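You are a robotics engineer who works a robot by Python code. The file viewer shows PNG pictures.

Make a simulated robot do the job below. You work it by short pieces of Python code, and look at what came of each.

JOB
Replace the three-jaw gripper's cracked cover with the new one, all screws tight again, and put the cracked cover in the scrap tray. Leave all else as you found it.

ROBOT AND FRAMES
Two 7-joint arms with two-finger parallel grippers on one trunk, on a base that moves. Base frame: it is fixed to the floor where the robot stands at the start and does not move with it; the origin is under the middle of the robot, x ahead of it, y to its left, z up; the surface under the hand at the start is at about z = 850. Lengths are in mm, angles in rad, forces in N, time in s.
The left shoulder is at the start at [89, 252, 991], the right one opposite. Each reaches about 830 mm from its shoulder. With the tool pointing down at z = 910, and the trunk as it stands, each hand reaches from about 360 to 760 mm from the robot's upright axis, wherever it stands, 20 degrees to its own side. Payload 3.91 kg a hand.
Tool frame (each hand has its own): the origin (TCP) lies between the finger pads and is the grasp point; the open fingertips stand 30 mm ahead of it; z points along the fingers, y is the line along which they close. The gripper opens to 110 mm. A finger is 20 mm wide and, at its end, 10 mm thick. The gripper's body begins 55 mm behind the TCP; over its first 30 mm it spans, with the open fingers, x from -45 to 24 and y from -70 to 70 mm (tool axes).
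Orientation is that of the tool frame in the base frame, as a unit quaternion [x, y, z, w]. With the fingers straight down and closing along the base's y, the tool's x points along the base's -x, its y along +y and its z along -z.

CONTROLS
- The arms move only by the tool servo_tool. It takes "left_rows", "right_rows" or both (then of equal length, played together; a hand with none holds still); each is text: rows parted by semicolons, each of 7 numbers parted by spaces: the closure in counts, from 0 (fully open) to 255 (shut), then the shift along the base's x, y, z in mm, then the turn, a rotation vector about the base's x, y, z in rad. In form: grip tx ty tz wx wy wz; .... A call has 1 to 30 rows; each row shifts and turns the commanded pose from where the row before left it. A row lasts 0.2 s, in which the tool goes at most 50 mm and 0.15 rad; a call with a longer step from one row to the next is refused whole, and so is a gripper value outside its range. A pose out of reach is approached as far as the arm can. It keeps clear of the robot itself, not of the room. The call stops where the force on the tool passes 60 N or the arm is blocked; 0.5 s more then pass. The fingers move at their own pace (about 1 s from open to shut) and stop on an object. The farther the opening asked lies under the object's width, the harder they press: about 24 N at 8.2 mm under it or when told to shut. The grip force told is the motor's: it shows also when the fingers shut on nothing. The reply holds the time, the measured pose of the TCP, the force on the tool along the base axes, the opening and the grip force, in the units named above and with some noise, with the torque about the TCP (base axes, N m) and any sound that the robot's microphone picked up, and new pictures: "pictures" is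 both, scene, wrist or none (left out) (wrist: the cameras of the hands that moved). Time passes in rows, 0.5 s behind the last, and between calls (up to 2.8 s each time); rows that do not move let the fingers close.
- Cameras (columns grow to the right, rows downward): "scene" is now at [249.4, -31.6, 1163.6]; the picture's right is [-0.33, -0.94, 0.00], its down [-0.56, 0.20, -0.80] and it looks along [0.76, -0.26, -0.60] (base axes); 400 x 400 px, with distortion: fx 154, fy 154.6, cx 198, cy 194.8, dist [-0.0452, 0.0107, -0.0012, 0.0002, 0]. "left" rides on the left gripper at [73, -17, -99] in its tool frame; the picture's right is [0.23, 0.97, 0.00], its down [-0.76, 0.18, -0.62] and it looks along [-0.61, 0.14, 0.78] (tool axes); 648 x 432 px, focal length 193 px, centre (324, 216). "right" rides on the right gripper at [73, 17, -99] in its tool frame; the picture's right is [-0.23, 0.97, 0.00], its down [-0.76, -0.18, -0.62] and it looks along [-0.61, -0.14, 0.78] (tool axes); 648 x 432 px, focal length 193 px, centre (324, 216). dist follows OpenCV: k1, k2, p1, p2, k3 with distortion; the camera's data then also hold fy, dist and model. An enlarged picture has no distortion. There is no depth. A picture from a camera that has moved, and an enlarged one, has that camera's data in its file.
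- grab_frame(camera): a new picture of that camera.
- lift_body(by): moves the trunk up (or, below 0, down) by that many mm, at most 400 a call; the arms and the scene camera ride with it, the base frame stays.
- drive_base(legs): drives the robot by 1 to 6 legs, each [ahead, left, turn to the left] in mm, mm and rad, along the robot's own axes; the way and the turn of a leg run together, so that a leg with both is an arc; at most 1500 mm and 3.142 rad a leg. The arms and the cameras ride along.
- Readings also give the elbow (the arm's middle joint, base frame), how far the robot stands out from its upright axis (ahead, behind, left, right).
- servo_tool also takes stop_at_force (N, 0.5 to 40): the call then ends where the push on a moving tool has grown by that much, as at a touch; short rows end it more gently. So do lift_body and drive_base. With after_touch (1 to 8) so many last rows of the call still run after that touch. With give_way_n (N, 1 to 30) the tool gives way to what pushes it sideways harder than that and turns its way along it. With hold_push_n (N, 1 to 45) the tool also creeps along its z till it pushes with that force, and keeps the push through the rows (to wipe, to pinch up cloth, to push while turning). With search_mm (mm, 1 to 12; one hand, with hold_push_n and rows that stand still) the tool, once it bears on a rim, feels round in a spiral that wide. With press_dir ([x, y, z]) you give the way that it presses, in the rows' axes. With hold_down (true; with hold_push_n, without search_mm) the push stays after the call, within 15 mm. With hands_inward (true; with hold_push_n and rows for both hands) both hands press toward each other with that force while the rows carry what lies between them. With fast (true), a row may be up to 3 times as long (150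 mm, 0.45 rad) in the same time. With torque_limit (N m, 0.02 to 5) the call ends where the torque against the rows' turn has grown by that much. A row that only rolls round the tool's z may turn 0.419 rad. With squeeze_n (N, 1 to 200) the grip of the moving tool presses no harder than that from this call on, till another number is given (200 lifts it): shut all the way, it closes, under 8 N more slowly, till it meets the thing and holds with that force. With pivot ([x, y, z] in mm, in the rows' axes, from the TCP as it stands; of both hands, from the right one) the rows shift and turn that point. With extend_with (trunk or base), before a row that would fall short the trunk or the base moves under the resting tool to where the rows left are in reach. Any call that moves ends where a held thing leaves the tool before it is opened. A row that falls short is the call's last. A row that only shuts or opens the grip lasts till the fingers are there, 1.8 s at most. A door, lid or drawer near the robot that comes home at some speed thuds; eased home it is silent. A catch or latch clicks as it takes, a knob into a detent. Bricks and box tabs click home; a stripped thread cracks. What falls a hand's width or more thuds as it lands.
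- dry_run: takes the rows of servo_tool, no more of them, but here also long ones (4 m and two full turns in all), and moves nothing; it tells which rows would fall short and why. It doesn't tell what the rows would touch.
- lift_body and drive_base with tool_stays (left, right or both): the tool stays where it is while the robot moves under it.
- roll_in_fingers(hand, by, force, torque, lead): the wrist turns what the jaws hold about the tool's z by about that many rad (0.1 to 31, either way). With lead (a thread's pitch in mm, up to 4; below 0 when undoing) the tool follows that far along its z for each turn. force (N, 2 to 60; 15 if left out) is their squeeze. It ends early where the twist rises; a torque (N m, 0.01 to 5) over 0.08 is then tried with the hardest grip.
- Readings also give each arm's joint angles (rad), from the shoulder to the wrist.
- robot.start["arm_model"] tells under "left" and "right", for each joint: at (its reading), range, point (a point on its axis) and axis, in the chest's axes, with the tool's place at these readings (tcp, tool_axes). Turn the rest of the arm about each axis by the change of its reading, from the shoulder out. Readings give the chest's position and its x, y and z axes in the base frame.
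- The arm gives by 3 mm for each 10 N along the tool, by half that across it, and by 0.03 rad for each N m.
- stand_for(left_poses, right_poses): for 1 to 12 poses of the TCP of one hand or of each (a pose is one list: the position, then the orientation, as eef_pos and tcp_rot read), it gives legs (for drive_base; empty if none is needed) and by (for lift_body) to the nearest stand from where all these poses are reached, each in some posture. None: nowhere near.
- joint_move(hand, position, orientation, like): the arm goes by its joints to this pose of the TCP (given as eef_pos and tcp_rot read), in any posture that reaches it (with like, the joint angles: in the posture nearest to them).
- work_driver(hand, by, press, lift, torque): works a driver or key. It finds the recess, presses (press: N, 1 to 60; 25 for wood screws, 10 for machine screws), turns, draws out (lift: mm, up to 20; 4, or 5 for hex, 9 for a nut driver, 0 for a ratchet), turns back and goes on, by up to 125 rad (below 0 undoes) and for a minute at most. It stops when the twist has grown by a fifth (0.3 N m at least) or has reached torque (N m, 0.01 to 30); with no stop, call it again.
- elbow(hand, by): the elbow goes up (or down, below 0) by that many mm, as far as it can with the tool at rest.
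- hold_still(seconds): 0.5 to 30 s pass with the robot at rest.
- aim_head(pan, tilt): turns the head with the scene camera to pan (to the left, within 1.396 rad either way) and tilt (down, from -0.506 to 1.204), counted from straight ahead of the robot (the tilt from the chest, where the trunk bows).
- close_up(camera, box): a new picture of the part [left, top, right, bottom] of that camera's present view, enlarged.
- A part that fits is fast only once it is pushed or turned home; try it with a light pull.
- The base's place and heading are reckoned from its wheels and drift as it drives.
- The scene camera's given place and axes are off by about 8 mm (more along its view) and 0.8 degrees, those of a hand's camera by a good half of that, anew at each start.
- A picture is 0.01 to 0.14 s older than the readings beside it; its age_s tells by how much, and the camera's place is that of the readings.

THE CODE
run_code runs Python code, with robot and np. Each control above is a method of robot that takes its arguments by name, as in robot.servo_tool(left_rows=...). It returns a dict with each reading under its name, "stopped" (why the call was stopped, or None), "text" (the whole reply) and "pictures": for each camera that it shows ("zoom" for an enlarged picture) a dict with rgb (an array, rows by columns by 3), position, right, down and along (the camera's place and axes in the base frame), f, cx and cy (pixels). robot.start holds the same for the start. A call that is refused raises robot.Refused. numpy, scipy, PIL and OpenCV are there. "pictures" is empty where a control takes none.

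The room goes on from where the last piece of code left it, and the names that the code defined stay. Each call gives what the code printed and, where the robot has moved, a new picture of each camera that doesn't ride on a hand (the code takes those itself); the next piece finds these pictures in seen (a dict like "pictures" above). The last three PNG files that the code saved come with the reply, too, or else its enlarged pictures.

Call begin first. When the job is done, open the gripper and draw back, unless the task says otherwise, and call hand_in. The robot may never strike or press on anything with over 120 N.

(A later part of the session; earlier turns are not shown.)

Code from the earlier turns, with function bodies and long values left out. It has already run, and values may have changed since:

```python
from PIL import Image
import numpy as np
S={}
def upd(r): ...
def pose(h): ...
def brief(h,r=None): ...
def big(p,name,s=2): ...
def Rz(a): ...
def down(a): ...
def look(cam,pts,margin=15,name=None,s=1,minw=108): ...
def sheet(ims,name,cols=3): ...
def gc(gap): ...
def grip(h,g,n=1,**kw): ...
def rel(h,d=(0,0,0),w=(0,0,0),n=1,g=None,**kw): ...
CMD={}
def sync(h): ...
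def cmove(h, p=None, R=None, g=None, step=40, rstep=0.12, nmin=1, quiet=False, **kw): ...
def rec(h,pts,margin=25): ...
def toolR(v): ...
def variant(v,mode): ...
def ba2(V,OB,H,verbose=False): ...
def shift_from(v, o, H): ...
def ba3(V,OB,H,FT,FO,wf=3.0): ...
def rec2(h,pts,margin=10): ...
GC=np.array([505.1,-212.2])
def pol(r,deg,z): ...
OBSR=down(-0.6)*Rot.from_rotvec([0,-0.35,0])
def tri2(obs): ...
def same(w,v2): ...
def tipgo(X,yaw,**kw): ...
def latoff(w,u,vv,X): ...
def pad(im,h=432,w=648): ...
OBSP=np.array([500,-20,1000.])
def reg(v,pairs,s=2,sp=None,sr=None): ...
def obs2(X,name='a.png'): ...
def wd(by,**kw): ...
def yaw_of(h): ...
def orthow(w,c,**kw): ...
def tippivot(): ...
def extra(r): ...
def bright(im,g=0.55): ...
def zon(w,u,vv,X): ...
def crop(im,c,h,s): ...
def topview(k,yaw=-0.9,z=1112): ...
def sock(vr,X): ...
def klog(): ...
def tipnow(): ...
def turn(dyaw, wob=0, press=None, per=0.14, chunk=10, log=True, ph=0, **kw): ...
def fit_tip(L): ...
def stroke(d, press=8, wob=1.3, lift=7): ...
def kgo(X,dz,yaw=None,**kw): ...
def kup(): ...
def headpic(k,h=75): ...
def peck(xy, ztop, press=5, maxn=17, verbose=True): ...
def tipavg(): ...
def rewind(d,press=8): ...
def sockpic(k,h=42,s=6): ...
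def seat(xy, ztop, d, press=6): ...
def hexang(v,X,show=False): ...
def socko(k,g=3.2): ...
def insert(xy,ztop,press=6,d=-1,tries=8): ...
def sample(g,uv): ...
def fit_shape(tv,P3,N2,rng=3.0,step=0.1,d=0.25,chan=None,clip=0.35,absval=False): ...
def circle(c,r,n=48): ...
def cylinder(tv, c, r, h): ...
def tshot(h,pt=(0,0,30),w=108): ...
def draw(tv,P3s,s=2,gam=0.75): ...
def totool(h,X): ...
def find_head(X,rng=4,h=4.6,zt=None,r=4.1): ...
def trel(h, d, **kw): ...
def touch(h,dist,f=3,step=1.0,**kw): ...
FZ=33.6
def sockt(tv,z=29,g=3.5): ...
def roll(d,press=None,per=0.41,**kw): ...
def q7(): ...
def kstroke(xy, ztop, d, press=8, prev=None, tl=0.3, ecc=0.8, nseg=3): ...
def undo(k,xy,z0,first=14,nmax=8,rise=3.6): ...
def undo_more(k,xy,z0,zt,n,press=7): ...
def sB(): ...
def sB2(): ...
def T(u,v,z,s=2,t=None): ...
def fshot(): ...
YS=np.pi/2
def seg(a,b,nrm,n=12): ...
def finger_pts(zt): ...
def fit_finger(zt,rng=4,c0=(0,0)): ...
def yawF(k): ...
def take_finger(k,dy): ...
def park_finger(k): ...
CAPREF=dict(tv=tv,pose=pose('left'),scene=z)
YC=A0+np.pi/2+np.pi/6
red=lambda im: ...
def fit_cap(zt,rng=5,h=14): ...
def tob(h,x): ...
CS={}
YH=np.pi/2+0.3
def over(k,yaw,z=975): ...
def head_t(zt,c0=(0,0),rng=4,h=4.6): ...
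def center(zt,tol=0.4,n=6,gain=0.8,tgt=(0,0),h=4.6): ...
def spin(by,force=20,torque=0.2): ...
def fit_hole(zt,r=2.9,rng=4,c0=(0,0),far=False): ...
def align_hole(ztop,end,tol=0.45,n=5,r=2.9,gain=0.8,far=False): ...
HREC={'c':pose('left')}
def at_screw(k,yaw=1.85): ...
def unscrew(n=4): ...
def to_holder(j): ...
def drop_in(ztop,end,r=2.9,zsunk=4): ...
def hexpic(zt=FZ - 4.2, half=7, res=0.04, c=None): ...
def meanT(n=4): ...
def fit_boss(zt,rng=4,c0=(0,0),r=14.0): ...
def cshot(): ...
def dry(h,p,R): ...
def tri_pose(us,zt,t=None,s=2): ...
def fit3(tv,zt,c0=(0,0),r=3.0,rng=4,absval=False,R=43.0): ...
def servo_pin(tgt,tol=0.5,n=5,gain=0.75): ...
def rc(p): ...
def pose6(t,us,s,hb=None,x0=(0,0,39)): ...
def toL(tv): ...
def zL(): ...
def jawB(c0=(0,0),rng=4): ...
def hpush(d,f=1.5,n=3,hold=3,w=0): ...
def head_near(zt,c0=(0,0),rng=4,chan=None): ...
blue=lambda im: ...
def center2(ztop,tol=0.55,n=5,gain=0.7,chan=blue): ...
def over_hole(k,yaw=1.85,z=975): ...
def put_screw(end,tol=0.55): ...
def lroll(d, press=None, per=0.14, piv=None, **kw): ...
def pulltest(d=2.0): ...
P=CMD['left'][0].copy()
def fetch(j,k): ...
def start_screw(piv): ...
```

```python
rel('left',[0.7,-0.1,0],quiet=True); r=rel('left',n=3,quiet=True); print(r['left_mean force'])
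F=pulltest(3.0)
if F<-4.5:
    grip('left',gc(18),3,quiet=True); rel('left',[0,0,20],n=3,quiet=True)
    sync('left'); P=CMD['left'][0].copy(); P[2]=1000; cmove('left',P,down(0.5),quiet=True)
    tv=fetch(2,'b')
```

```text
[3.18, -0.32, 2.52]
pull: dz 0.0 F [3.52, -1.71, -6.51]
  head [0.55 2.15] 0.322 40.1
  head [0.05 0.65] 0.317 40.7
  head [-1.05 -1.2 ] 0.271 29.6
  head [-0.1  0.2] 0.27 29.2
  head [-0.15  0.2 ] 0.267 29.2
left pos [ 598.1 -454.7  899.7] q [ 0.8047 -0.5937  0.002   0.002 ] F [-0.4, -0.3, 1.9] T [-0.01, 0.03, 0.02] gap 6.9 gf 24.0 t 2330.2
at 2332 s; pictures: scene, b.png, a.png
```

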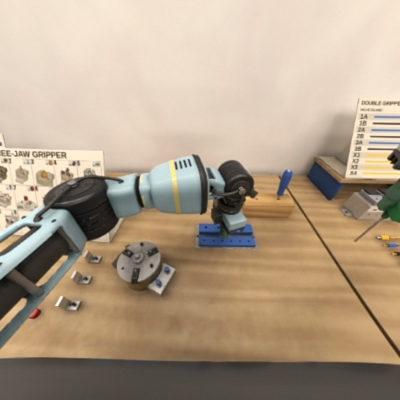

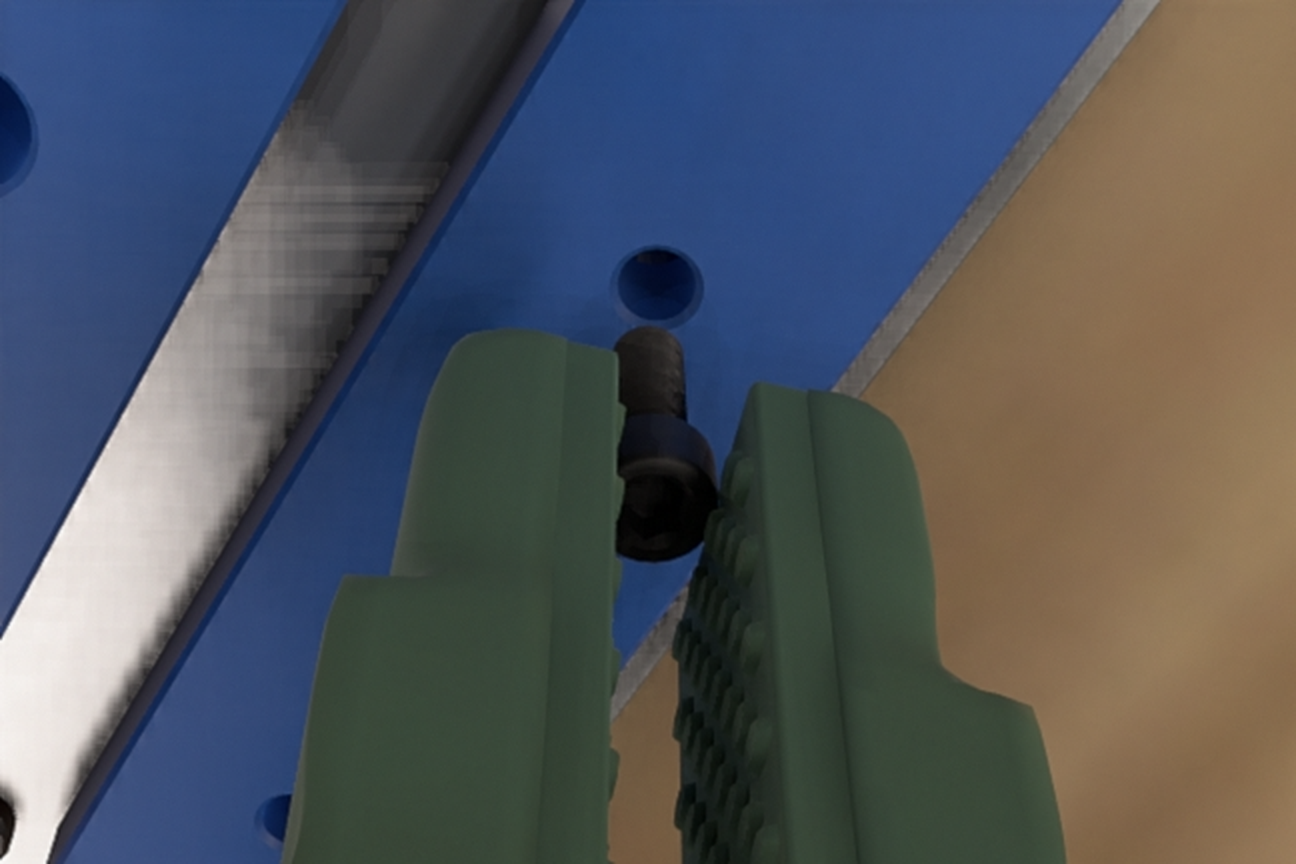

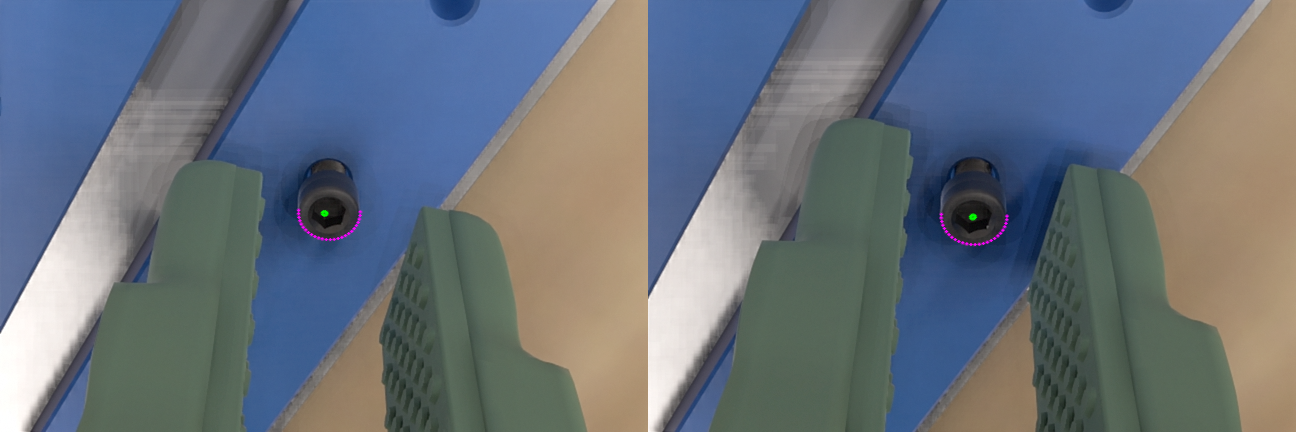

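```python
print(T(650,326,48.7),T(660,562,29.3))
over_hole('b'); print(S['left_elbow'])
z=put_screw((0.1,0.1))
```

```text
[ 2.37 -0.49 48.7 ] [-4.01  1.61 29.3 ]
left pos [ 481.6 -175.2  974.4] q [ 0.7992 -0.6011  0.001   0.002 ] F [0.3, -0.5, 0.5] T [0.03, -0.01, 0.0] gap 6.9 gf 24.3 t 2337.5 
[407.8, 122.1, 1128.4]
  hole [0.7 1.9] 0.334 z 59.1
  hole [0.8 1.8] 0.332 z 59.2
  hole [ 0.55 -0.45] 0.332 z 58.8
  hole [0.3  0.65] 0.328 z 58.7
  hole [-0.3  0.1] 0.321 z 57.6
left pos [ 480.8 -176.8  965.2] q [ 0.7992 -0.6011  0.001   0.002 ] F [0.0, 0.6, 0.3] T [-0.02, 0.01, 0.03] gap 6.9 gf 24.2 t 2342.6 
left pos [ 480.3 -178.   958.4] q [ 0.7992 -0.6011  0.001   0.002 ] F [-0.1, -0.5, 0.9] T [0.01, 0.03, -0.02] gap 6.9 gf 23.8 t 2344.4 
left pos [ 481.7 -175.5  953.5] q [ 0.7992 -0.6011  0.001   0.002 ] F [-1.4, 0.0, 3.1] T [0.0, 0.04, -0.04] gap 6.7 gf 24.3 t 2346.0
at 2346 s; pictures: scene, a.png
```

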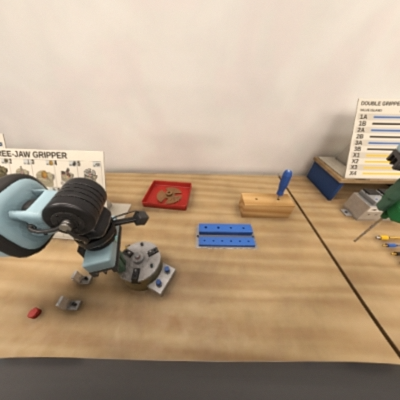

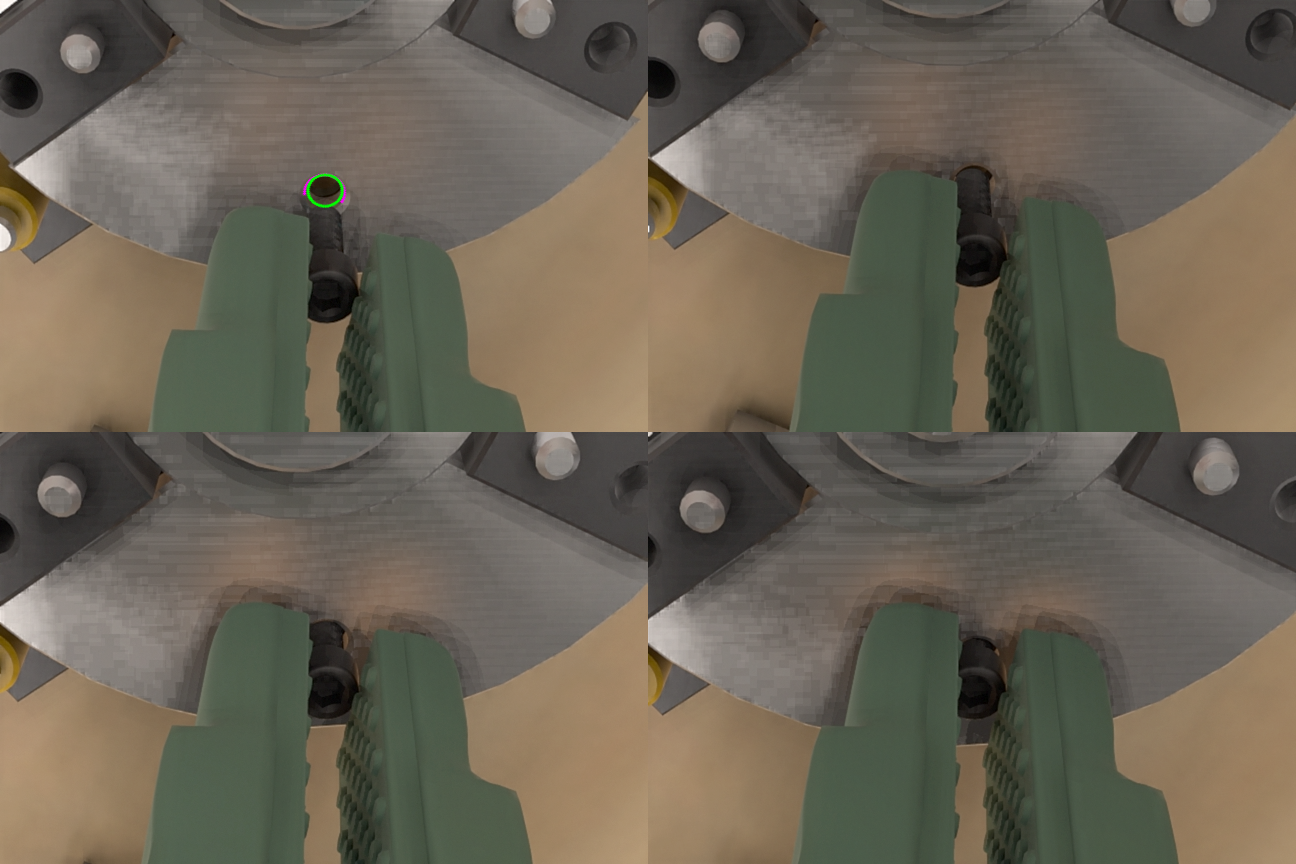

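```python
q=S['left_joint angles'][6]
r=lroll(2.55-q,press=3,piv=(0.0,0.3))
r=lroll(-5.0,press=3,piv=(0.0,0.3),torque_limit=0.15)
rel('left',[0,0,max(0,S['left_wrist_force'][2])*0.3],quiet=True)
F=pulltest(3.0)
grip('left',gc(17),3,quiet=True)
sync('left'); cmove('left',None,down(0.6),quiet=True); cmove('left',None,down(1.85)); rel('left',n=1,quiet=True)
c,im=center2(pose('left')[0][2]-29.3,chan=None); Image.fromarray(im).save('a.png'); print(S['left_elbow'])
```

```text
yaw -2.03 q7 2.55 [ 480.9 -178.7  953.3] F [2.2, -1.4, 2.2] T [-0.05, -0.08, -0.11] 
  yaw 1.49 q7 -0.23 [ 480.7 -177.4  953.4] F [0.7, -0.3, 3.7] T [0.01, 0.02, -0.02] 
  yaw -0.74 q7 -2.46 [ 481.  -177.9  953.1] F [2.4, -0.1, 2.0] T [-0.03, -0.08, -0.01] 
pull: dz 0.0 F [5.33, -2.64, -5.16]
left pos [ 480.2 -177.8  951.4] q [ 0.8008 -0.5989  0.003   0.001 ] F [0.0, 0.0, -0.6] T [-0.04, 0.01, 0.02] gap 16.3 gf 0.0 t 2368.3 
  head [-2.4  0.3] 0.316 29.3
  head [ 0.4  -0.35] 0.318 30.4
[403.6, 118.1, 1074.3]
at 2370 s; pictures: scene, a.png
```

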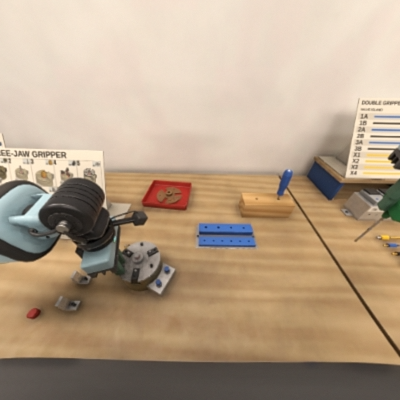

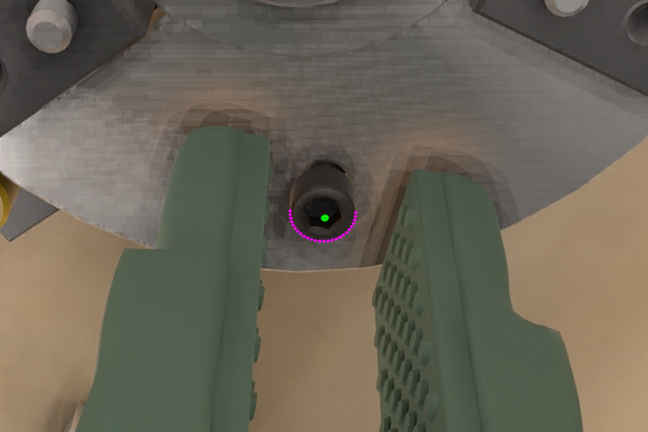

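```python
def elb():
    if S['left_elbow'][2]<1095: upd(robot.elbow(hand='left',by=float(1130-S['left_elbow'][2])))
elb()
r=spin(17,force=20,torque=0.07)
Image.fromarray(bright(tshot('left',(0,0,30))['rgb'],0.8)).save('a.png')
```

```text
None {'fingers rolled': 17.0, 'strokes': 7}
left pos [ 481.1 -176.5  951.8] q [-0.2721  0.9622 -0.012  -0.001 ] F [0.1, 0.0, -0.2] T [-0.01, -0.02, 0.03] gap 14.7 gf 0.0 t 2422.3
at 2422 s; pictures: scene, a.png
```

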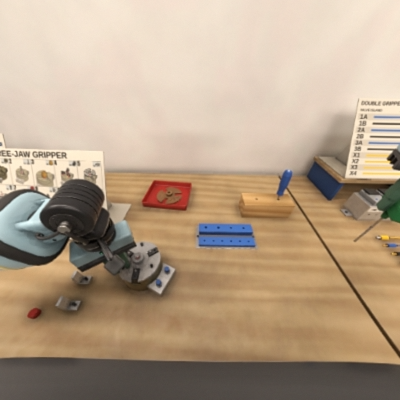

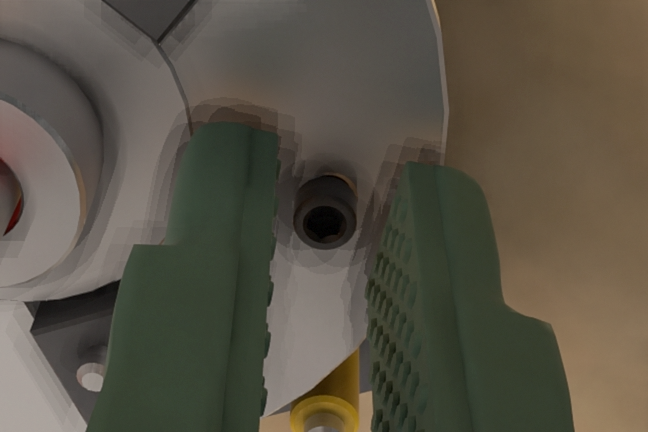

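```python
def relevel(yaw=None):
    sync('left'); y=yaw_of('left'); y=(y+1.2)%(2*np.pi)-1.2
    if yaw is None: yaw=y
    P,Rm=CMD['left']; tip=P+Rm.apply([0,0,30])
    if abs(yaw-y)>2: Rn=down((yaw+y)/2); cmove('left',tip-Rn.apply([0,0,30]),Rn,quiet=True)
    Rn=down(yaw); cmove('left',tip-Rn.apply([0,0,30]),Rn,quiet=True); rel('left',n=1,quiet=True)
relevel(1.85); elb()
c,im=center2(pose('left')[0][2]-29.5,chan=None)
r=spin(15,force=20,torque=0.06)
sheet([im,bright(tshot('left',(0,0,30))['rgb'],0.8)],'a.png',2)
```

```text
head [-1.8 -0.2] 0.324 29.5
  head [-0.8  -0.45] 0.321 29.8
  head [-0.4 -0.1] 0.325 30.6
the twist at the wrist rose to the torque asked for {'fingers rolled': 10.472, 'strokes': 6}
left pos [ 482.  -175.6  951.7] q [-0.6423  0.7664 -0.002  -0.002 ] F [-0.4, 0.6, -0.2] T [0.01, -0.02, -0.01] gap 13.2 gf 0.0 t 2468.1
at 2468 s; pictures: scene, a.png
```

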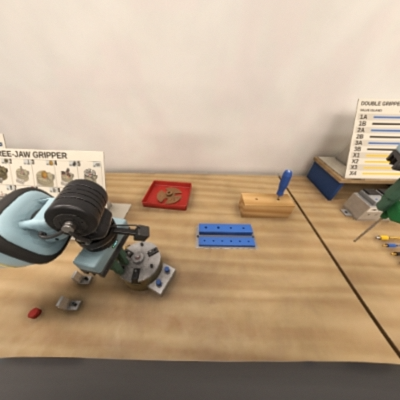

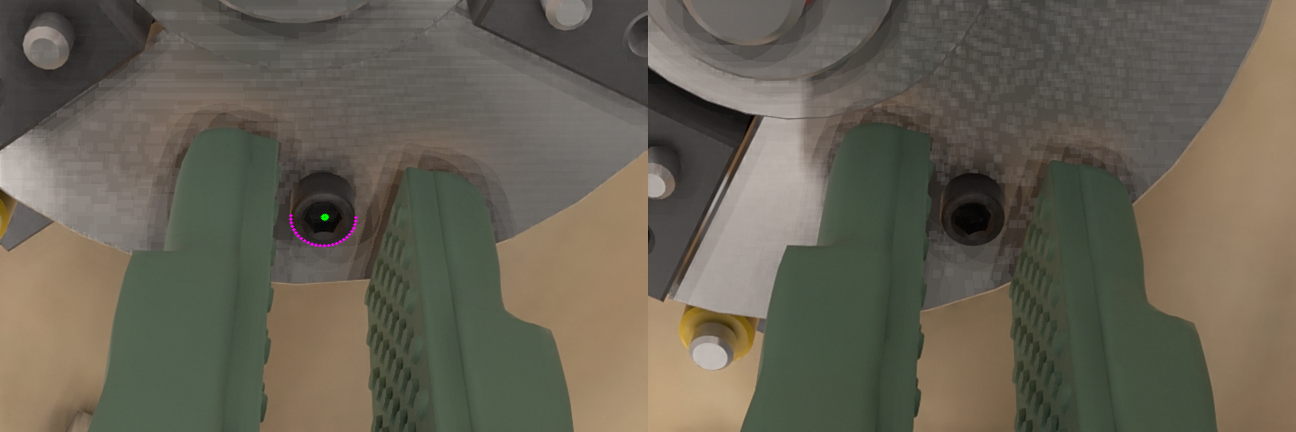

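```python
def seat_pads():
    r=touch('left',6,f=2,step=0.5,quiet=True); zc=pose('left')[0][2]; rel('left',[0,0,0.7],quiet=True); rel('left',n=1,quiet=True)
    c,im=center2(pose('left')[0][2]-(FZ-4.1),chan=None,tol=0.6); print('touch at',zc); return c,im
def hexp():
    c,s,tv,P=head_near(FZ-4.1); return hexpic(zt=FZ-4.1,c=c)
def tcurve(n=6,da=-0.12,lim=0.085):
    grip('left',255,3,squeeze_n=24,quiet=True); t0=meanT(6); out=[]
    for i in range(n):
        r=rel('left',w=[0,0,da],n=2,quiet=True); t=meanT(5); out.append(t)
        print('  ',round(da*(i+1),2),t,S['left_wrist_force'],S['left_finger_gap'],extra(r) or '')
        if abs(t)>lim or 'heard' in r: break
    print('t0',t0); grip('left',gc(16),3,quiet=True); return out
grip('left',gc(16),2,quiet=True); relevel(1.85)
c,im=seat_pads(); h0=hexp()
tcurve(6); h1=hexp(); sheet([h0,h1],'a.png',2)
```

```text
head [-1.95  0.1 ] 0.331 29.5
  head [-0.55  0.75] 0.333 30.5
  head [ 0.45 -0.5 ] 0.326 30.4
  head [ 0.5  -0.35] 0.328 30.4
  head [-0.95  0.5 ] 0.333 30.6
touch at 948.1
   -0.12 -0.014 [-0.6, -0.2, 0.0] 7.2 
   -0.24 -0.006 [0.1, 0.1, 0.6] 7.1 
   -0.36 0.02 [2.6, 1.2, -0.5] 7.0 
   -0.48 0.022 [2.5, -0.7, 0.0] 7.0 
   -0.6 0.018 [2.9, 0.0, -0.2] 7.0 
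   -0.72 0.016 [1.7, 0.4, -1.2] 7.4 
t0 -0.008
at 2501 s; pictures: scene, a.png
```

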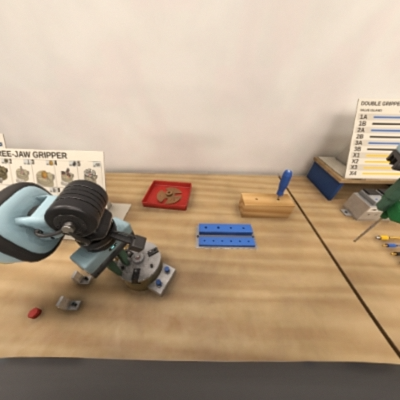

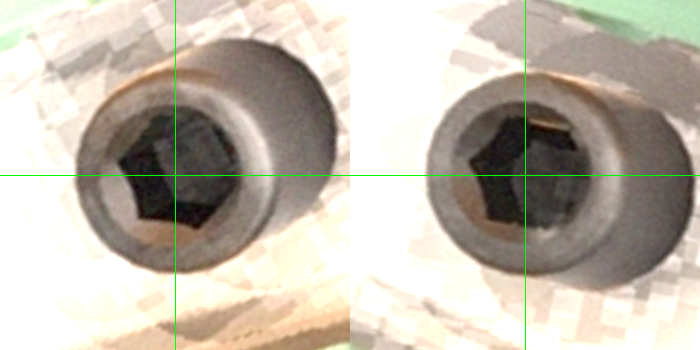

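```python
def probe(lim,da=-0.6,n=6):
    y0=yaw_of('left')
    r=rel('left',w=[0,0,da],n=n,torque_limit=lim,quiet=True)
    dy=(yaw_of('left')-y0+np.pi)%(2*np.pi)-np.pi
    print('  lim',lim,'turned %.2f'%dy,'STOP' if r['stopped'] else '-',S['left_ft_torque'],S['left_wrist_force'],S['left_finger_gap'],r.get('heard',''))
    return r
relevel(2.6); c,im=seat_pads(); ims=[hexp()]
grip('left',255,3,squeeze_n=24)
for lim in (0.04,0.06,0.08): probe(lim,-0.5,5)
grip('left',gc(16),3,quiet=True); ims.append(hexp()); sheet(ims,'a.png',2)
```

```text
head [-1.95  2.3 ] 0.334 29.5
  head [-0.95  0.2 ] 0.335 30.5
  head [ 0.4 -0.5] 0.333 30.9
  head [ 0.3 -0.4] 0.331 30.9
touch at 947.4
left pos [ 479.2 -176.5  950.1] q [ 0.9634 -0.2681 -0.001  -0.004 ] F [1.2, 2.2, 0.8] T [0.08, -0.05, -0.01] gap 7.1 gf 23.9 t 2510.7 
  lim 0.04 turned -0.15 STOP [0.04, -0.04, 0.0] [0.1, -1.0, 0.3] 7.0 
  lim 0.06 turned -0.06 STOP [-0.01, 0.01, -0.05] [-0.4, -0.5, -0.1] 7.0 
  lim 0.08 turned -0.50 - [0.09, -0.1, 0.07] [2.1, 1.2, -1.1] 7.4
at 2516 s; pictures: scene, a.png
```

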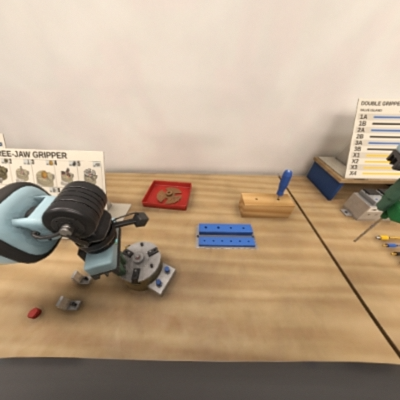

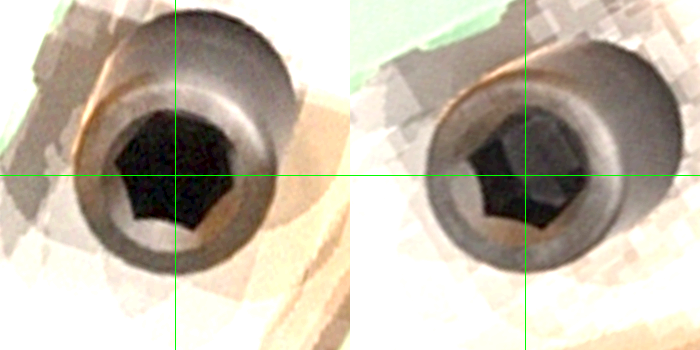

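```python
def go_head(k,ztop):
    grip('left',gc(18),2,quiet=True); rel('left',[0,0,15],n=3,quiet=True)
    over(k,1.85,966); rel('left',n=1,quiet=True)
    c,im0=center2(ztop,tol=1.0,n=3,chan=None)
    touch('left',pose('left')[0][2]-(ztop+29.0),f=2.5,step=1.5,quiet=True); rel('left',n=1,quiet=True)
    c,im1=center2(ztop,tol=0.6,n=5,chan=None); brief('left'); return im1
im=go_head('a',923.7); elb()
r=spin(17,force=20,torque=0.07)
sheet([im,bright(tshot('left',(0,0,30))['rgb'],0.8)],'a.png',2)
```

```text
head [0.  0.8] 0.288 41.7
  head [0.25 0.1 ] 0.316 30.8
left pos [ 547.6 -209.6  954.5] q [ 0.797 -0.604 -0.001  0.   ] F [-0.3, -0.6, -0.6] T [0.0, -0.02, -0.02] gap 17.8 gf 0.1 t 2523.0 
None {'fingers rolled': 17.0, 'strokes': 7}
left pos [ 548.6 -211.   952.1] q [-0.2651  0.9642  0.005   0.005 ] F [0.1, 0.3, 0.0] T [0.03, 0.02, 0.0] gap 13.4 gf 0.0 t 2574.7
at 2575 s; pictures: scene, a.png
```

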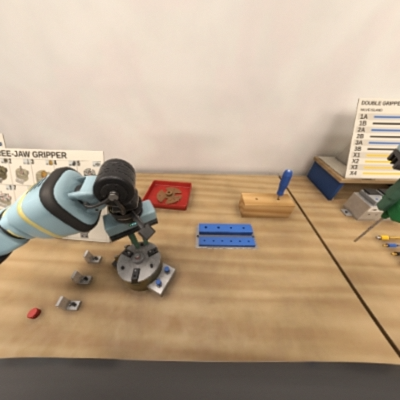

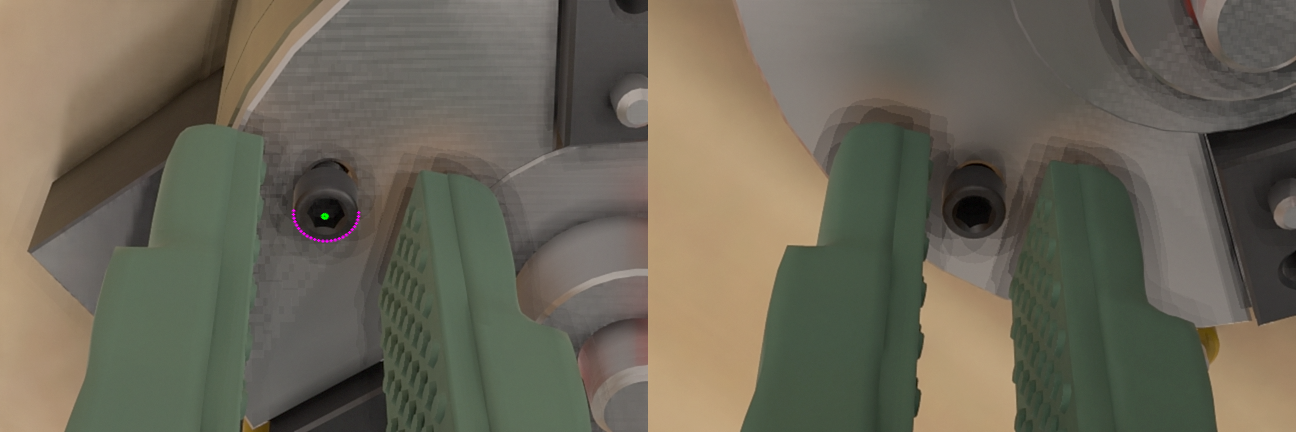

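```python
def finish():
    grip('left',gc(16),2,quiet=True); relevel(1.85); elb()
    r=touch('left',7,f=2,step=0.5,quiet=True); rel('left',[0,0,2.0],quiet=True); rel('left',n=1,quiet=True)
    c,im=center2(pose('left')[0][2]-29.3,chan=None,tol=0.6)
    r=spin(15,force=22,torque=0.06)
    grip('left',gc(16),2,quiet=True); relevel(2.6); c,im=seat_pads(); ims=[hexp()]
    grip('left',255,3,squeeze_n=24,quiet=True)
    probe(0.12,-0.5,5)
    grip('left',gc(16),3,quiet=True); ims.append(hexp())
    grip('left',255,3,squeeze_n=24,quiet=True)
    probe(0.12,-0.5,5)
    grip('left',gc(16),3,quiet=True); ims.append(hexp()); sheet(ims,'a.png',3)
    Image.fromarray(bright(tshot('left',(0,0,30))['rgb'],0.8)).save('b.png')
finish()
```

```text
head [-1.95  0.55] 0.324 29.3
  head [-0.95 -0.1 ] 0.324 29.7
  head [0.55 0.45] 0.328 29.7
  head [-1.05  0.3 ] 0.324 30.5
  head [ 0.6  -0.45] 0.328 30.1
the twist at the wrist rose to the torque asked for {'fingers rolled': 10.297, 'strokes': 6}
left pos [ 547.9 -210.1  950.1] q [ 0.7229 -0.6909 -0.002  -0.002 ] F [0.7, 0.5, 0.5] T [-0.01, 0.02, 0.01] gap 14.3 gf 0.1 t 2626.3 
  head [-0.85 -0.15] 0.335 29.5
  head [-0.8 -0.1] 0.336 29.5
  head [-0.8 -0.1] 0.335 29.5
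  head [-0.25  0.05] 0.336 29.6
touch at 948.0
  lim 0.12 turned -0.50 - [0.07, -0.07, 0.04] [3.6, 2.6, -0.7] 7.2 
  lim 0.12 turned -0.50 - [0.05, -0.09, 0.04] [4.5, 1.6, -0.6] 7.0
at 2642 s; pictures: scene, a.png, b.png
```

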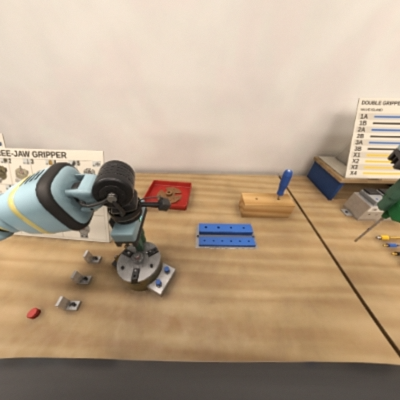

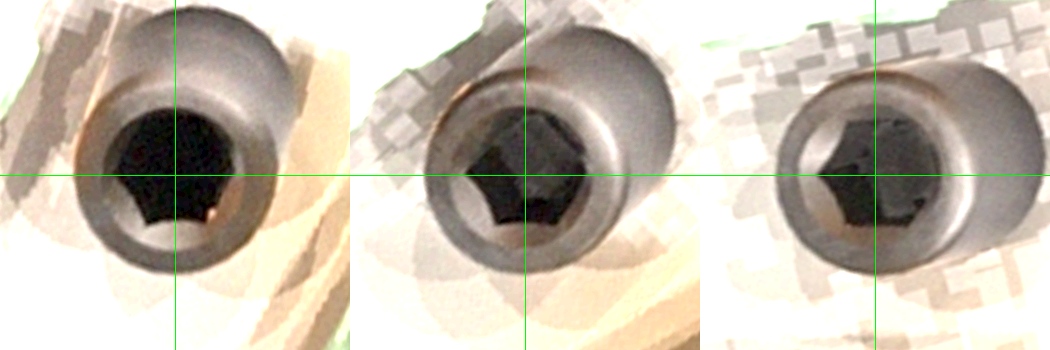

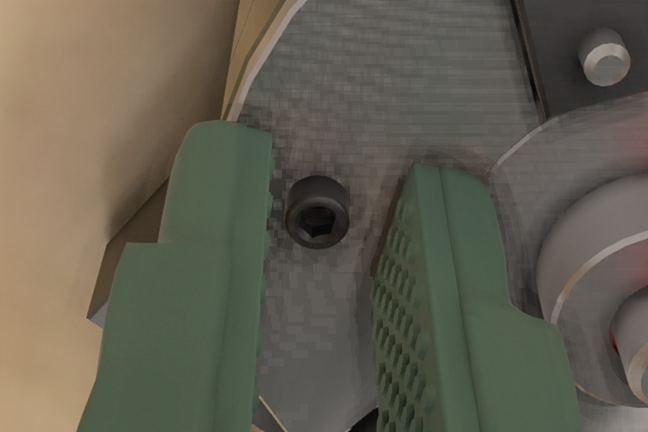

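```python
im=go_head('c',923.7); elb()
r=spin(17,force=20,torque=0.07)
sheet([im,bright(tshot('left',(0,0,30))['rgb'],0.8)],'c.png',2)
finish()
```

```text
head [0.2 1. ] 0.306 41.5
  head [0.25 1.  ] 0.316 41.6
  head [-0.75 -0.2 ] 0.308 41.9
  head [-1.5  1.1] 0.327 30.9
  head [0.35 0.3 ] 0.333 30.0
left pos [ 486.2 -248.8  953.7] q [ 0.797 -0.604 -0.001  0.004] F [0.8, -0.1, -0.2] T [-0.01, 0.01, 0.02] gap 18.0 gf 0.1 t 2651.1 
None {'fingers rolled': 17.0, 'strokes': 7}
left pos [ 485.7 -251.1  951.8] q [-0.2721  0.9622 -0.006  -0.006 ] F [0.0, 1.6, 0.5] T [-0.01, 0.0, 0.0] gap 14.3 gf 0.2 t 2702.8 
  head [-1.85 -0.75] 0.327 29.3
  head [0.75 0.  ] 0.329 27.9
  head [-1.15  0.  ] 0.314 29.3
  head [0.5  0.05] 0.326 28.2
the twist at the wrist rose to the torque asked for {'fingers rolled': 9.32, 'strokes': 7}
left pos [ 485.9 -250.8  949.1] q [-0.6051  0.7961  0.003  -0.002 ] F [-0.4, -0.1, -0.3] T [0.0, 0.0, 0.01] gap 13.8 gf 0.0 t 2759.5 
  head [-2.05  0.05] 0.323 29.5
  head [-0.4  0. ] 0.329 29.8
touch at 948.7
  lim 0.12 turned -0.50 - [0.03, 0.08, 0.06] [-2.0, 0.8, 0.2] 6.2 
  lim 0.12 turned -0.50 - [0.02, -0.11, 0.09] [6.1, -1.1, -0.1] 6.6
at 2774 s; pictures: scene, c.png, a.png, b.png
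```

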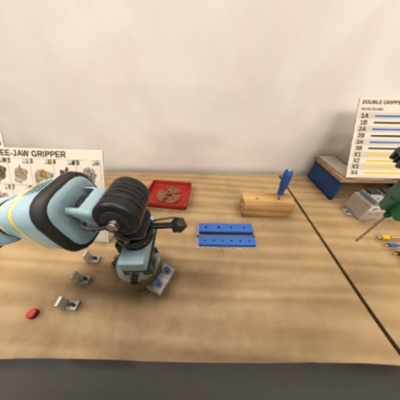

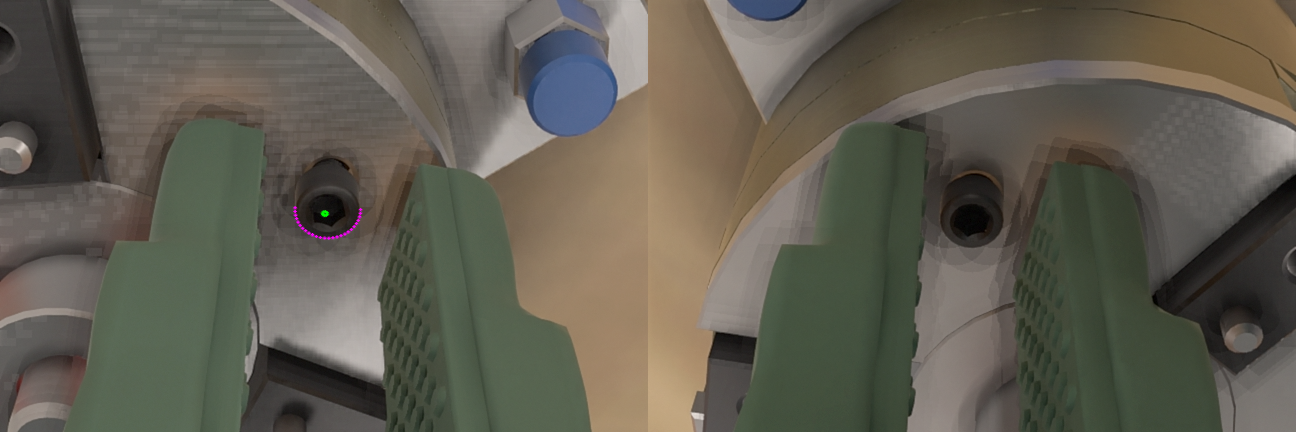

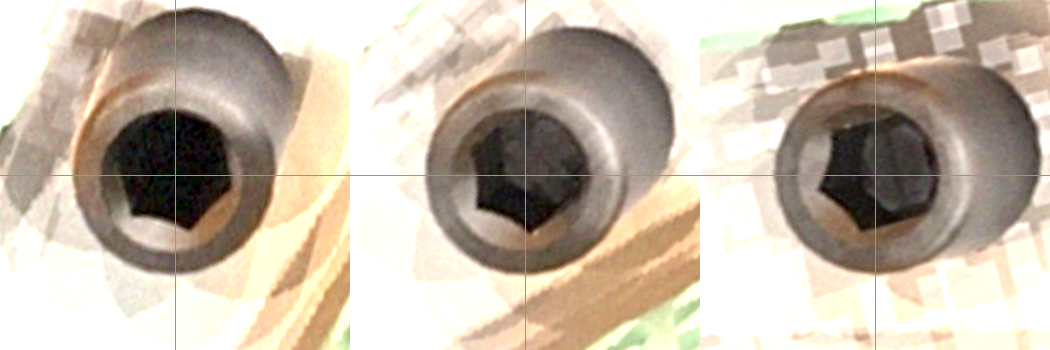

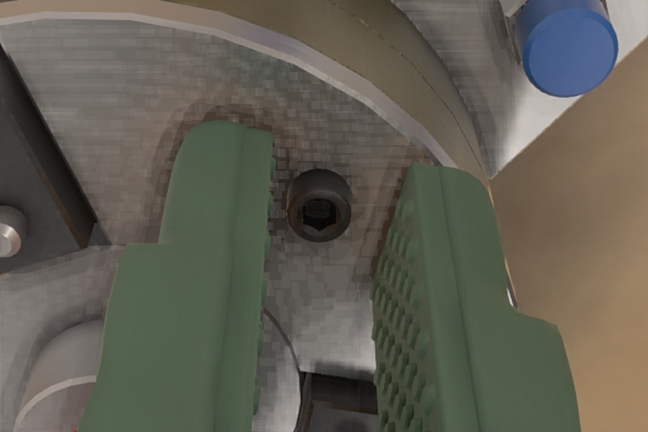

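```python
def snug(k,lifts=(1.2,1.7,0.7)):
    grip('left',gc(17),2,quiet=True); rel('left',[0,0,15],n=3,quiet=True)
    over(k,2.6,966); rel('left',n=1,quiet=True); elb()
    c,im0=center2(920,tol=1.0,n=3,chan=None)
    touch('left',pose('left')[0][2]-951,f=2.5,step=1.5,quiet=True); rel('left',n=1,quiet=True)
    ims=[]
    for l in lifts:
        r=touch('left',6,f=2,step=0.5,quiet=True); rel('left',[0,0,l],quiet=True); rel('left',n=1,quiet=True)
        c,im=center2(pose('left')[0][2]-(FZ-4.8+l),chan=None,tol=0.6,n=3)
        if not ims: ims.append(hexp())
        grip('left',255,3,squeeze_n=24,quiet=True); print('lift',l,'gap',S['left_finger_gap'])
        r=probe(0.12,-0.45,5)
        grip('left',gc(16),3,quiet=True); ims.append(hexp())
        if 'heard' in r: break
    return ims
sheet(snug('a'),'a.png',4)
```

```text
head [-0.9  2.5] 0.32 48.3
  head [-1.   1.3] 0.315 49.0
  head [1.   0.05] 0.31 47.7
  head [-0.5  0.8] 0.34 30.0
  head [-0.15 -0.7 ] 0.336 30.0
  head [-0.1  -0.65] 0.335 29.9
lift 1.2 gap 7.1
  lim 0.12 turned -0.45 - [0.08, -0.05, 0.03] [0.0, 1.1, 0.7] 7.1 
  head [ 0.85 -0.15] 0.317 30.5
  head [ 0.9  -0.15] 0.319 30.4
  head [0.05 0.8 ] 0.332 30.7
lift 1.7 gap 7.1
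  lim 0.12 turned -0.45 - [0.02, -0.09, -0.08] [2.8, 0.8, 0.0] 6.5 
  head [-1.45  0.05] 0.321 29.5
  head [-0.35 -1.1 ] 0.316 30.3
  head [-0.45 -1.1 ] 0.32 30.3
lift 0.7 gap 6.9
  lim 0.12 turned -0.44 - [-0.01, -0.13, 0.06] [4.2, -0.2, 2.1] 7.6
at 2807 s; pictures: scene, a.png
```

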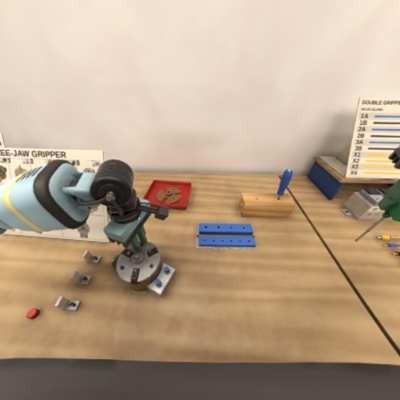

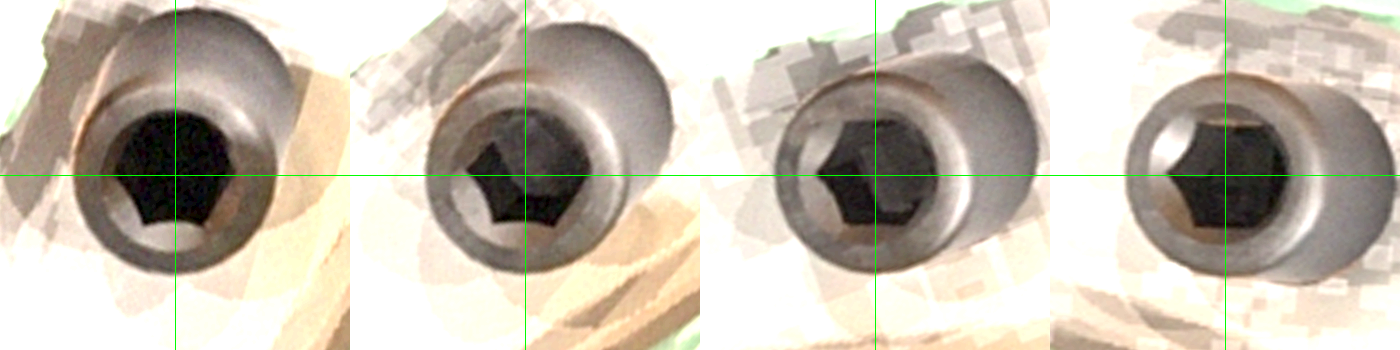

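```python
sheet(snug('c',(0.8,0.8,0.8)),'a.png',4)
sheet(snug('b',(0.8,0.8,0.8)),'b.png',4)
```

```text
head [0.05 0.  ] 0.312 47.1
  head [-0.8  1.5] 0.337 29.6
  head [-0.85 -0.7 ] 0.319 30.3
  head [ 0.  -0.5] 0.329 30.3
lift 0.8 gap 7.4
  lim 0.12 turned -0.45 - [0.15, -0.12, 0.03] [5.4, 4.3, 1.3] 7.4 
  head [-1.25  0.05] 0.332 29.6
  head [-0.05 -0.15] 0.323 30.2
lift 0.8 gap 7.3
  lim 0.12 turned -0.43 STOP [0.0, 0.01, 0.01] [0.2, -0.4, -0.2] 6.4 
  head [1.1 0.2] 0.326 29.6
  head [ 0.7 -0.1] 0.323 28.4
  head [ 0.5  -0.05] 0.33 29.8
lift 0.8 gap 6.4
  lim 0.12 turned -0.45 - [0.0, 0.03, 0.05] [-0.3, -0.5, 4.5] 7.0 
  head [-0.7   1.65] 0.332 47.1
  head [-2.3   0.35] 0.319 48.4
  head [ 1.05 -0.05] 0.33 45.6
  head [-1.2  0.5] 0.341 29.6
  head [ 1.15 -0.75] 0.32 27.2
  head [-0.55  0.85] 0.34 28.2
lift 0.8 gap 7.3
  lim 0.12 turned -0.45 - [0.08, 0.01, 0.03] [0.4, 2.7, -3.3] 7.3 
  head [-0.45  0.35] 0.329 29.6
lift 0.8 gap 7.2
  lim 0.12 turned -0.45 - [0.01, 0.0, -0.01] [0.1, -0.3, -0.2] 7.3 
  head [-1.65 -0.75] 0.325 29.6
  head [-0.35 -0.6 ] 0.321 30.0
  head [0.55 1.1 ] 0.333 29.2
lift 0.8 gap 7.1
  lim 0.12 turned -0.45 - [0.01, -0.02, 0.06] [0.7, 1.0, 0.4] 7.0
at 2875 s; pictures: scene, a.png, b.png
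```

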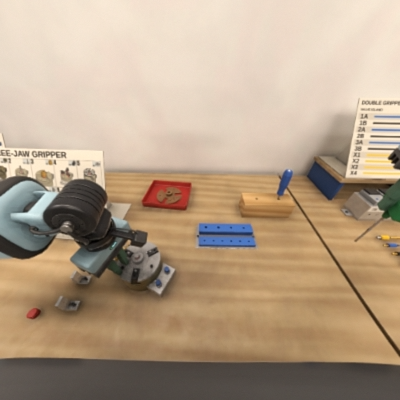

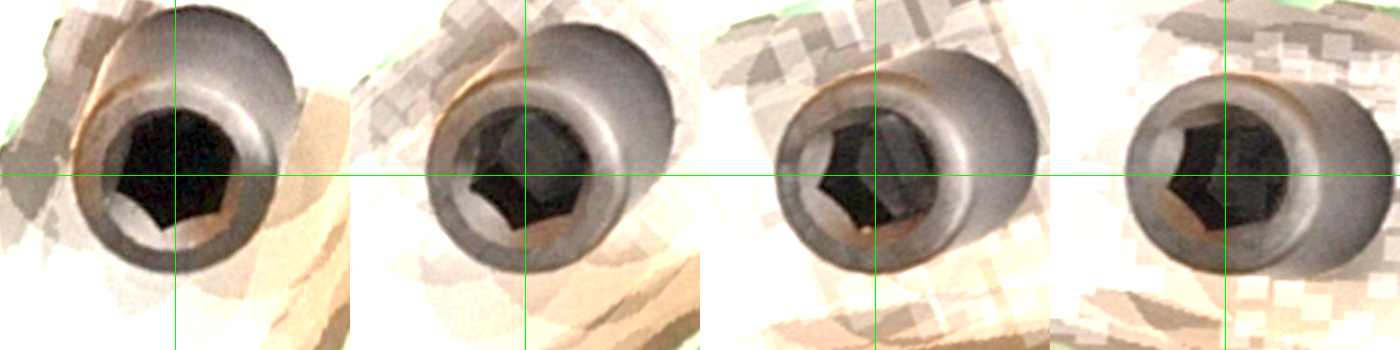

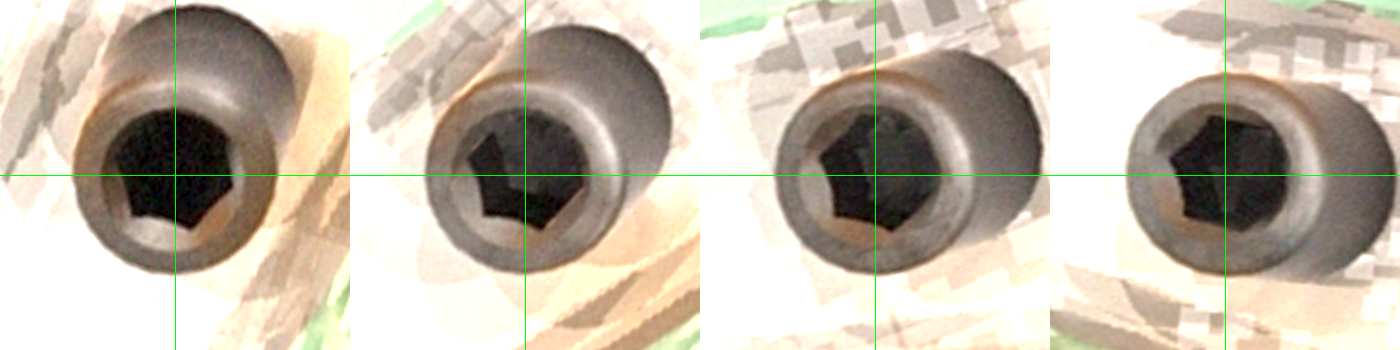

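```python
rel('left',[0,0,15],n=3,quiet=True); sync('left'); cmove('left',[520,-200,1030],down(1.85),g=gc(34),quiet=True,step=20); elb()
x,y,h=S['robot x, y, heading']; d=Rz(-h).apply([47.6-x,-184-y,0])
r=upd(robot.drive_base(legs=[[float(d[0]),float(d[1]),0]])); print(r['stopped'],S['robot x, y, heading'],extra(r))
sync('left'); sync('right'); brief('left'); brief('right')
cmove('left',OBSP+np.array([0,0,30]),OBSR,step=25,quiet=True); cmove('left',OBSP,OBSR)
v=look('left',np.array([pol(0,0,915),pol(0,0,950)])-np.array([1,-4.4,0]),10,'a.png',2)
```

```text
None [47.4, -176.8, -0.014] {}
left pos [ 455.6   -5.9 1029.1] q [ 0.8   -0.6    0.001 -0.001] F [0.9, -0.7, -0.3] T [-0.01, -0.01, -0.03] gap 34.0 gf 0.1 t 2879.7 
right pos [ 434.  -547.5 1140.7] q [0.2949 0.9555 0.     0.    ] F [1.0, 0.1, -0.8] T [0.02, 0.03, -0.01] gap 21.4 gf 24.0 t 2879.7 
left pos [ 499.5  -20.3 1000.8] q [ 0.29   0.941 -0.051  0.167] F [0.7, 1.1, 0.2] T [-0.02, -0.02, 0.01] gap 34.0 gf 0.1 t 2884.8
at 2885 s; pictures: scene, a.png
```

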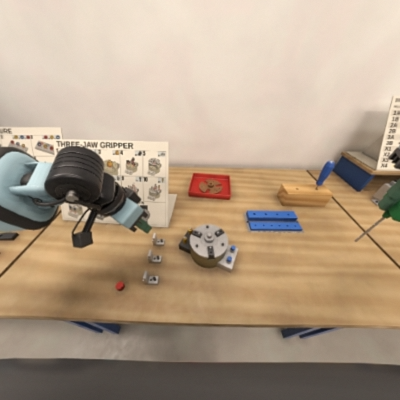

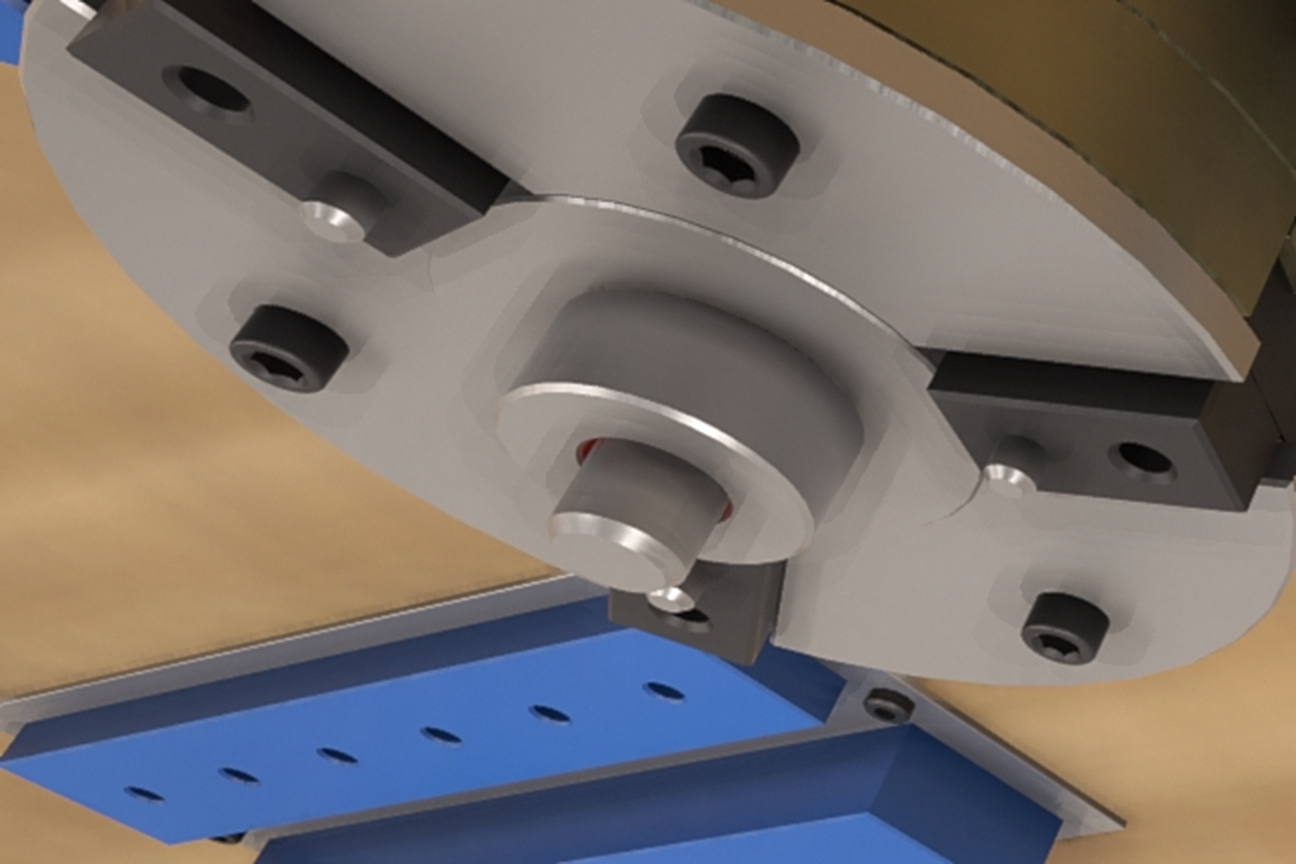

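```python
cmove('left',OBSP+np.array([0,0,30]),OBSR,quiet=True)
X=pol(0,0,1030)-np.array([1,-4.4,0])
cmove('left',X,down(YC),step=25,quiet=True); X[2]=1000; cmove('left',X,step=15,quiet=True); rel('left',n=1,quiet=True)
def reg_heads(ztop=920.0,c0=(0,0),rng=6):
    zt=pose('left')[0][2]-ztop; tv=tshot('left',(0,0,zt),w=162); Q=[];PP=[]
    for a in(-60,180,60):
        c=np.array([c0[0]+43*np.cos(np.radians(a)),c0[1]+43*np.sin(np.radians(a)),zt]); P,N=cylinder(tv,c,4.1,4.6); d,s=fit_shape(tv,P,N,rng); Q.append(c+[*d,0]); PP.append(P+[*d,0])
    Q=np.array(Q); c=Q.mean(0); d=Q-c; a=(np.degrees(np.arctan2(d[:,1],d[:,0]))-60+60)%120-60
    print('centre',c.round(2),np.linalg.norm(d,axis=1).round(2),a.round(2))
    return c,Q,a.mean(),draw(tv,[(np.vstack(PP),(255,0,255))],s=1)
c,Q,a,im=reg_heads()
GCN=tob('left',c); DELTA=np.r_[np.array(GC)-GCN[:2],0]; print(GCN,DELTA,'A0',np.degrees(yaw_of('left'))-a-120)
for k,q in zip('abc',Q): CS[k]=tob('left',q)
SH=np.array([1,-4.4,0])-DELTA; print('shift of table spots',SH)
sync('left'); cmove('left',[GCN[0],GCN[1],1020],quiet=True)
X=CAPREF['table'][0]+SH
cmove('left',[X[0],X[1],1020],down(YS),step=25,quiet=True); cmove('left',[X[0],X[1],905],step=15); rel('left',n=1,quiet=True)
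d,tv,im2=fit_cap(pose('left')[0][2]-863.5,rng=7); sheet([im,im2],'a.png',2)
```

```text
centre [ 2.62  0.72 80.7 ] [43.53 43.47 43.53] [0.11 0.15 0.2 ]
[ 502.57275518 -209.37988258  920.00430767] [ 2.52724482 -2.82011742  0.        ] A0 3.796530658707468
shift of table spots [-1.52724482 -1.57988258  0.        ]
left pos [389.6  35.2 903.3] q [-0.7061  0.7081 -0.001   0.002 ] F [-0.6, -0.2, -0.4] T [-0.02, 0.02, -0.02] gap 34.0 gf 0.0 t 2897.3 
cap [-0.25 -2.1 ] 0.303
at 2898 s; pictures: scene, a.png
```

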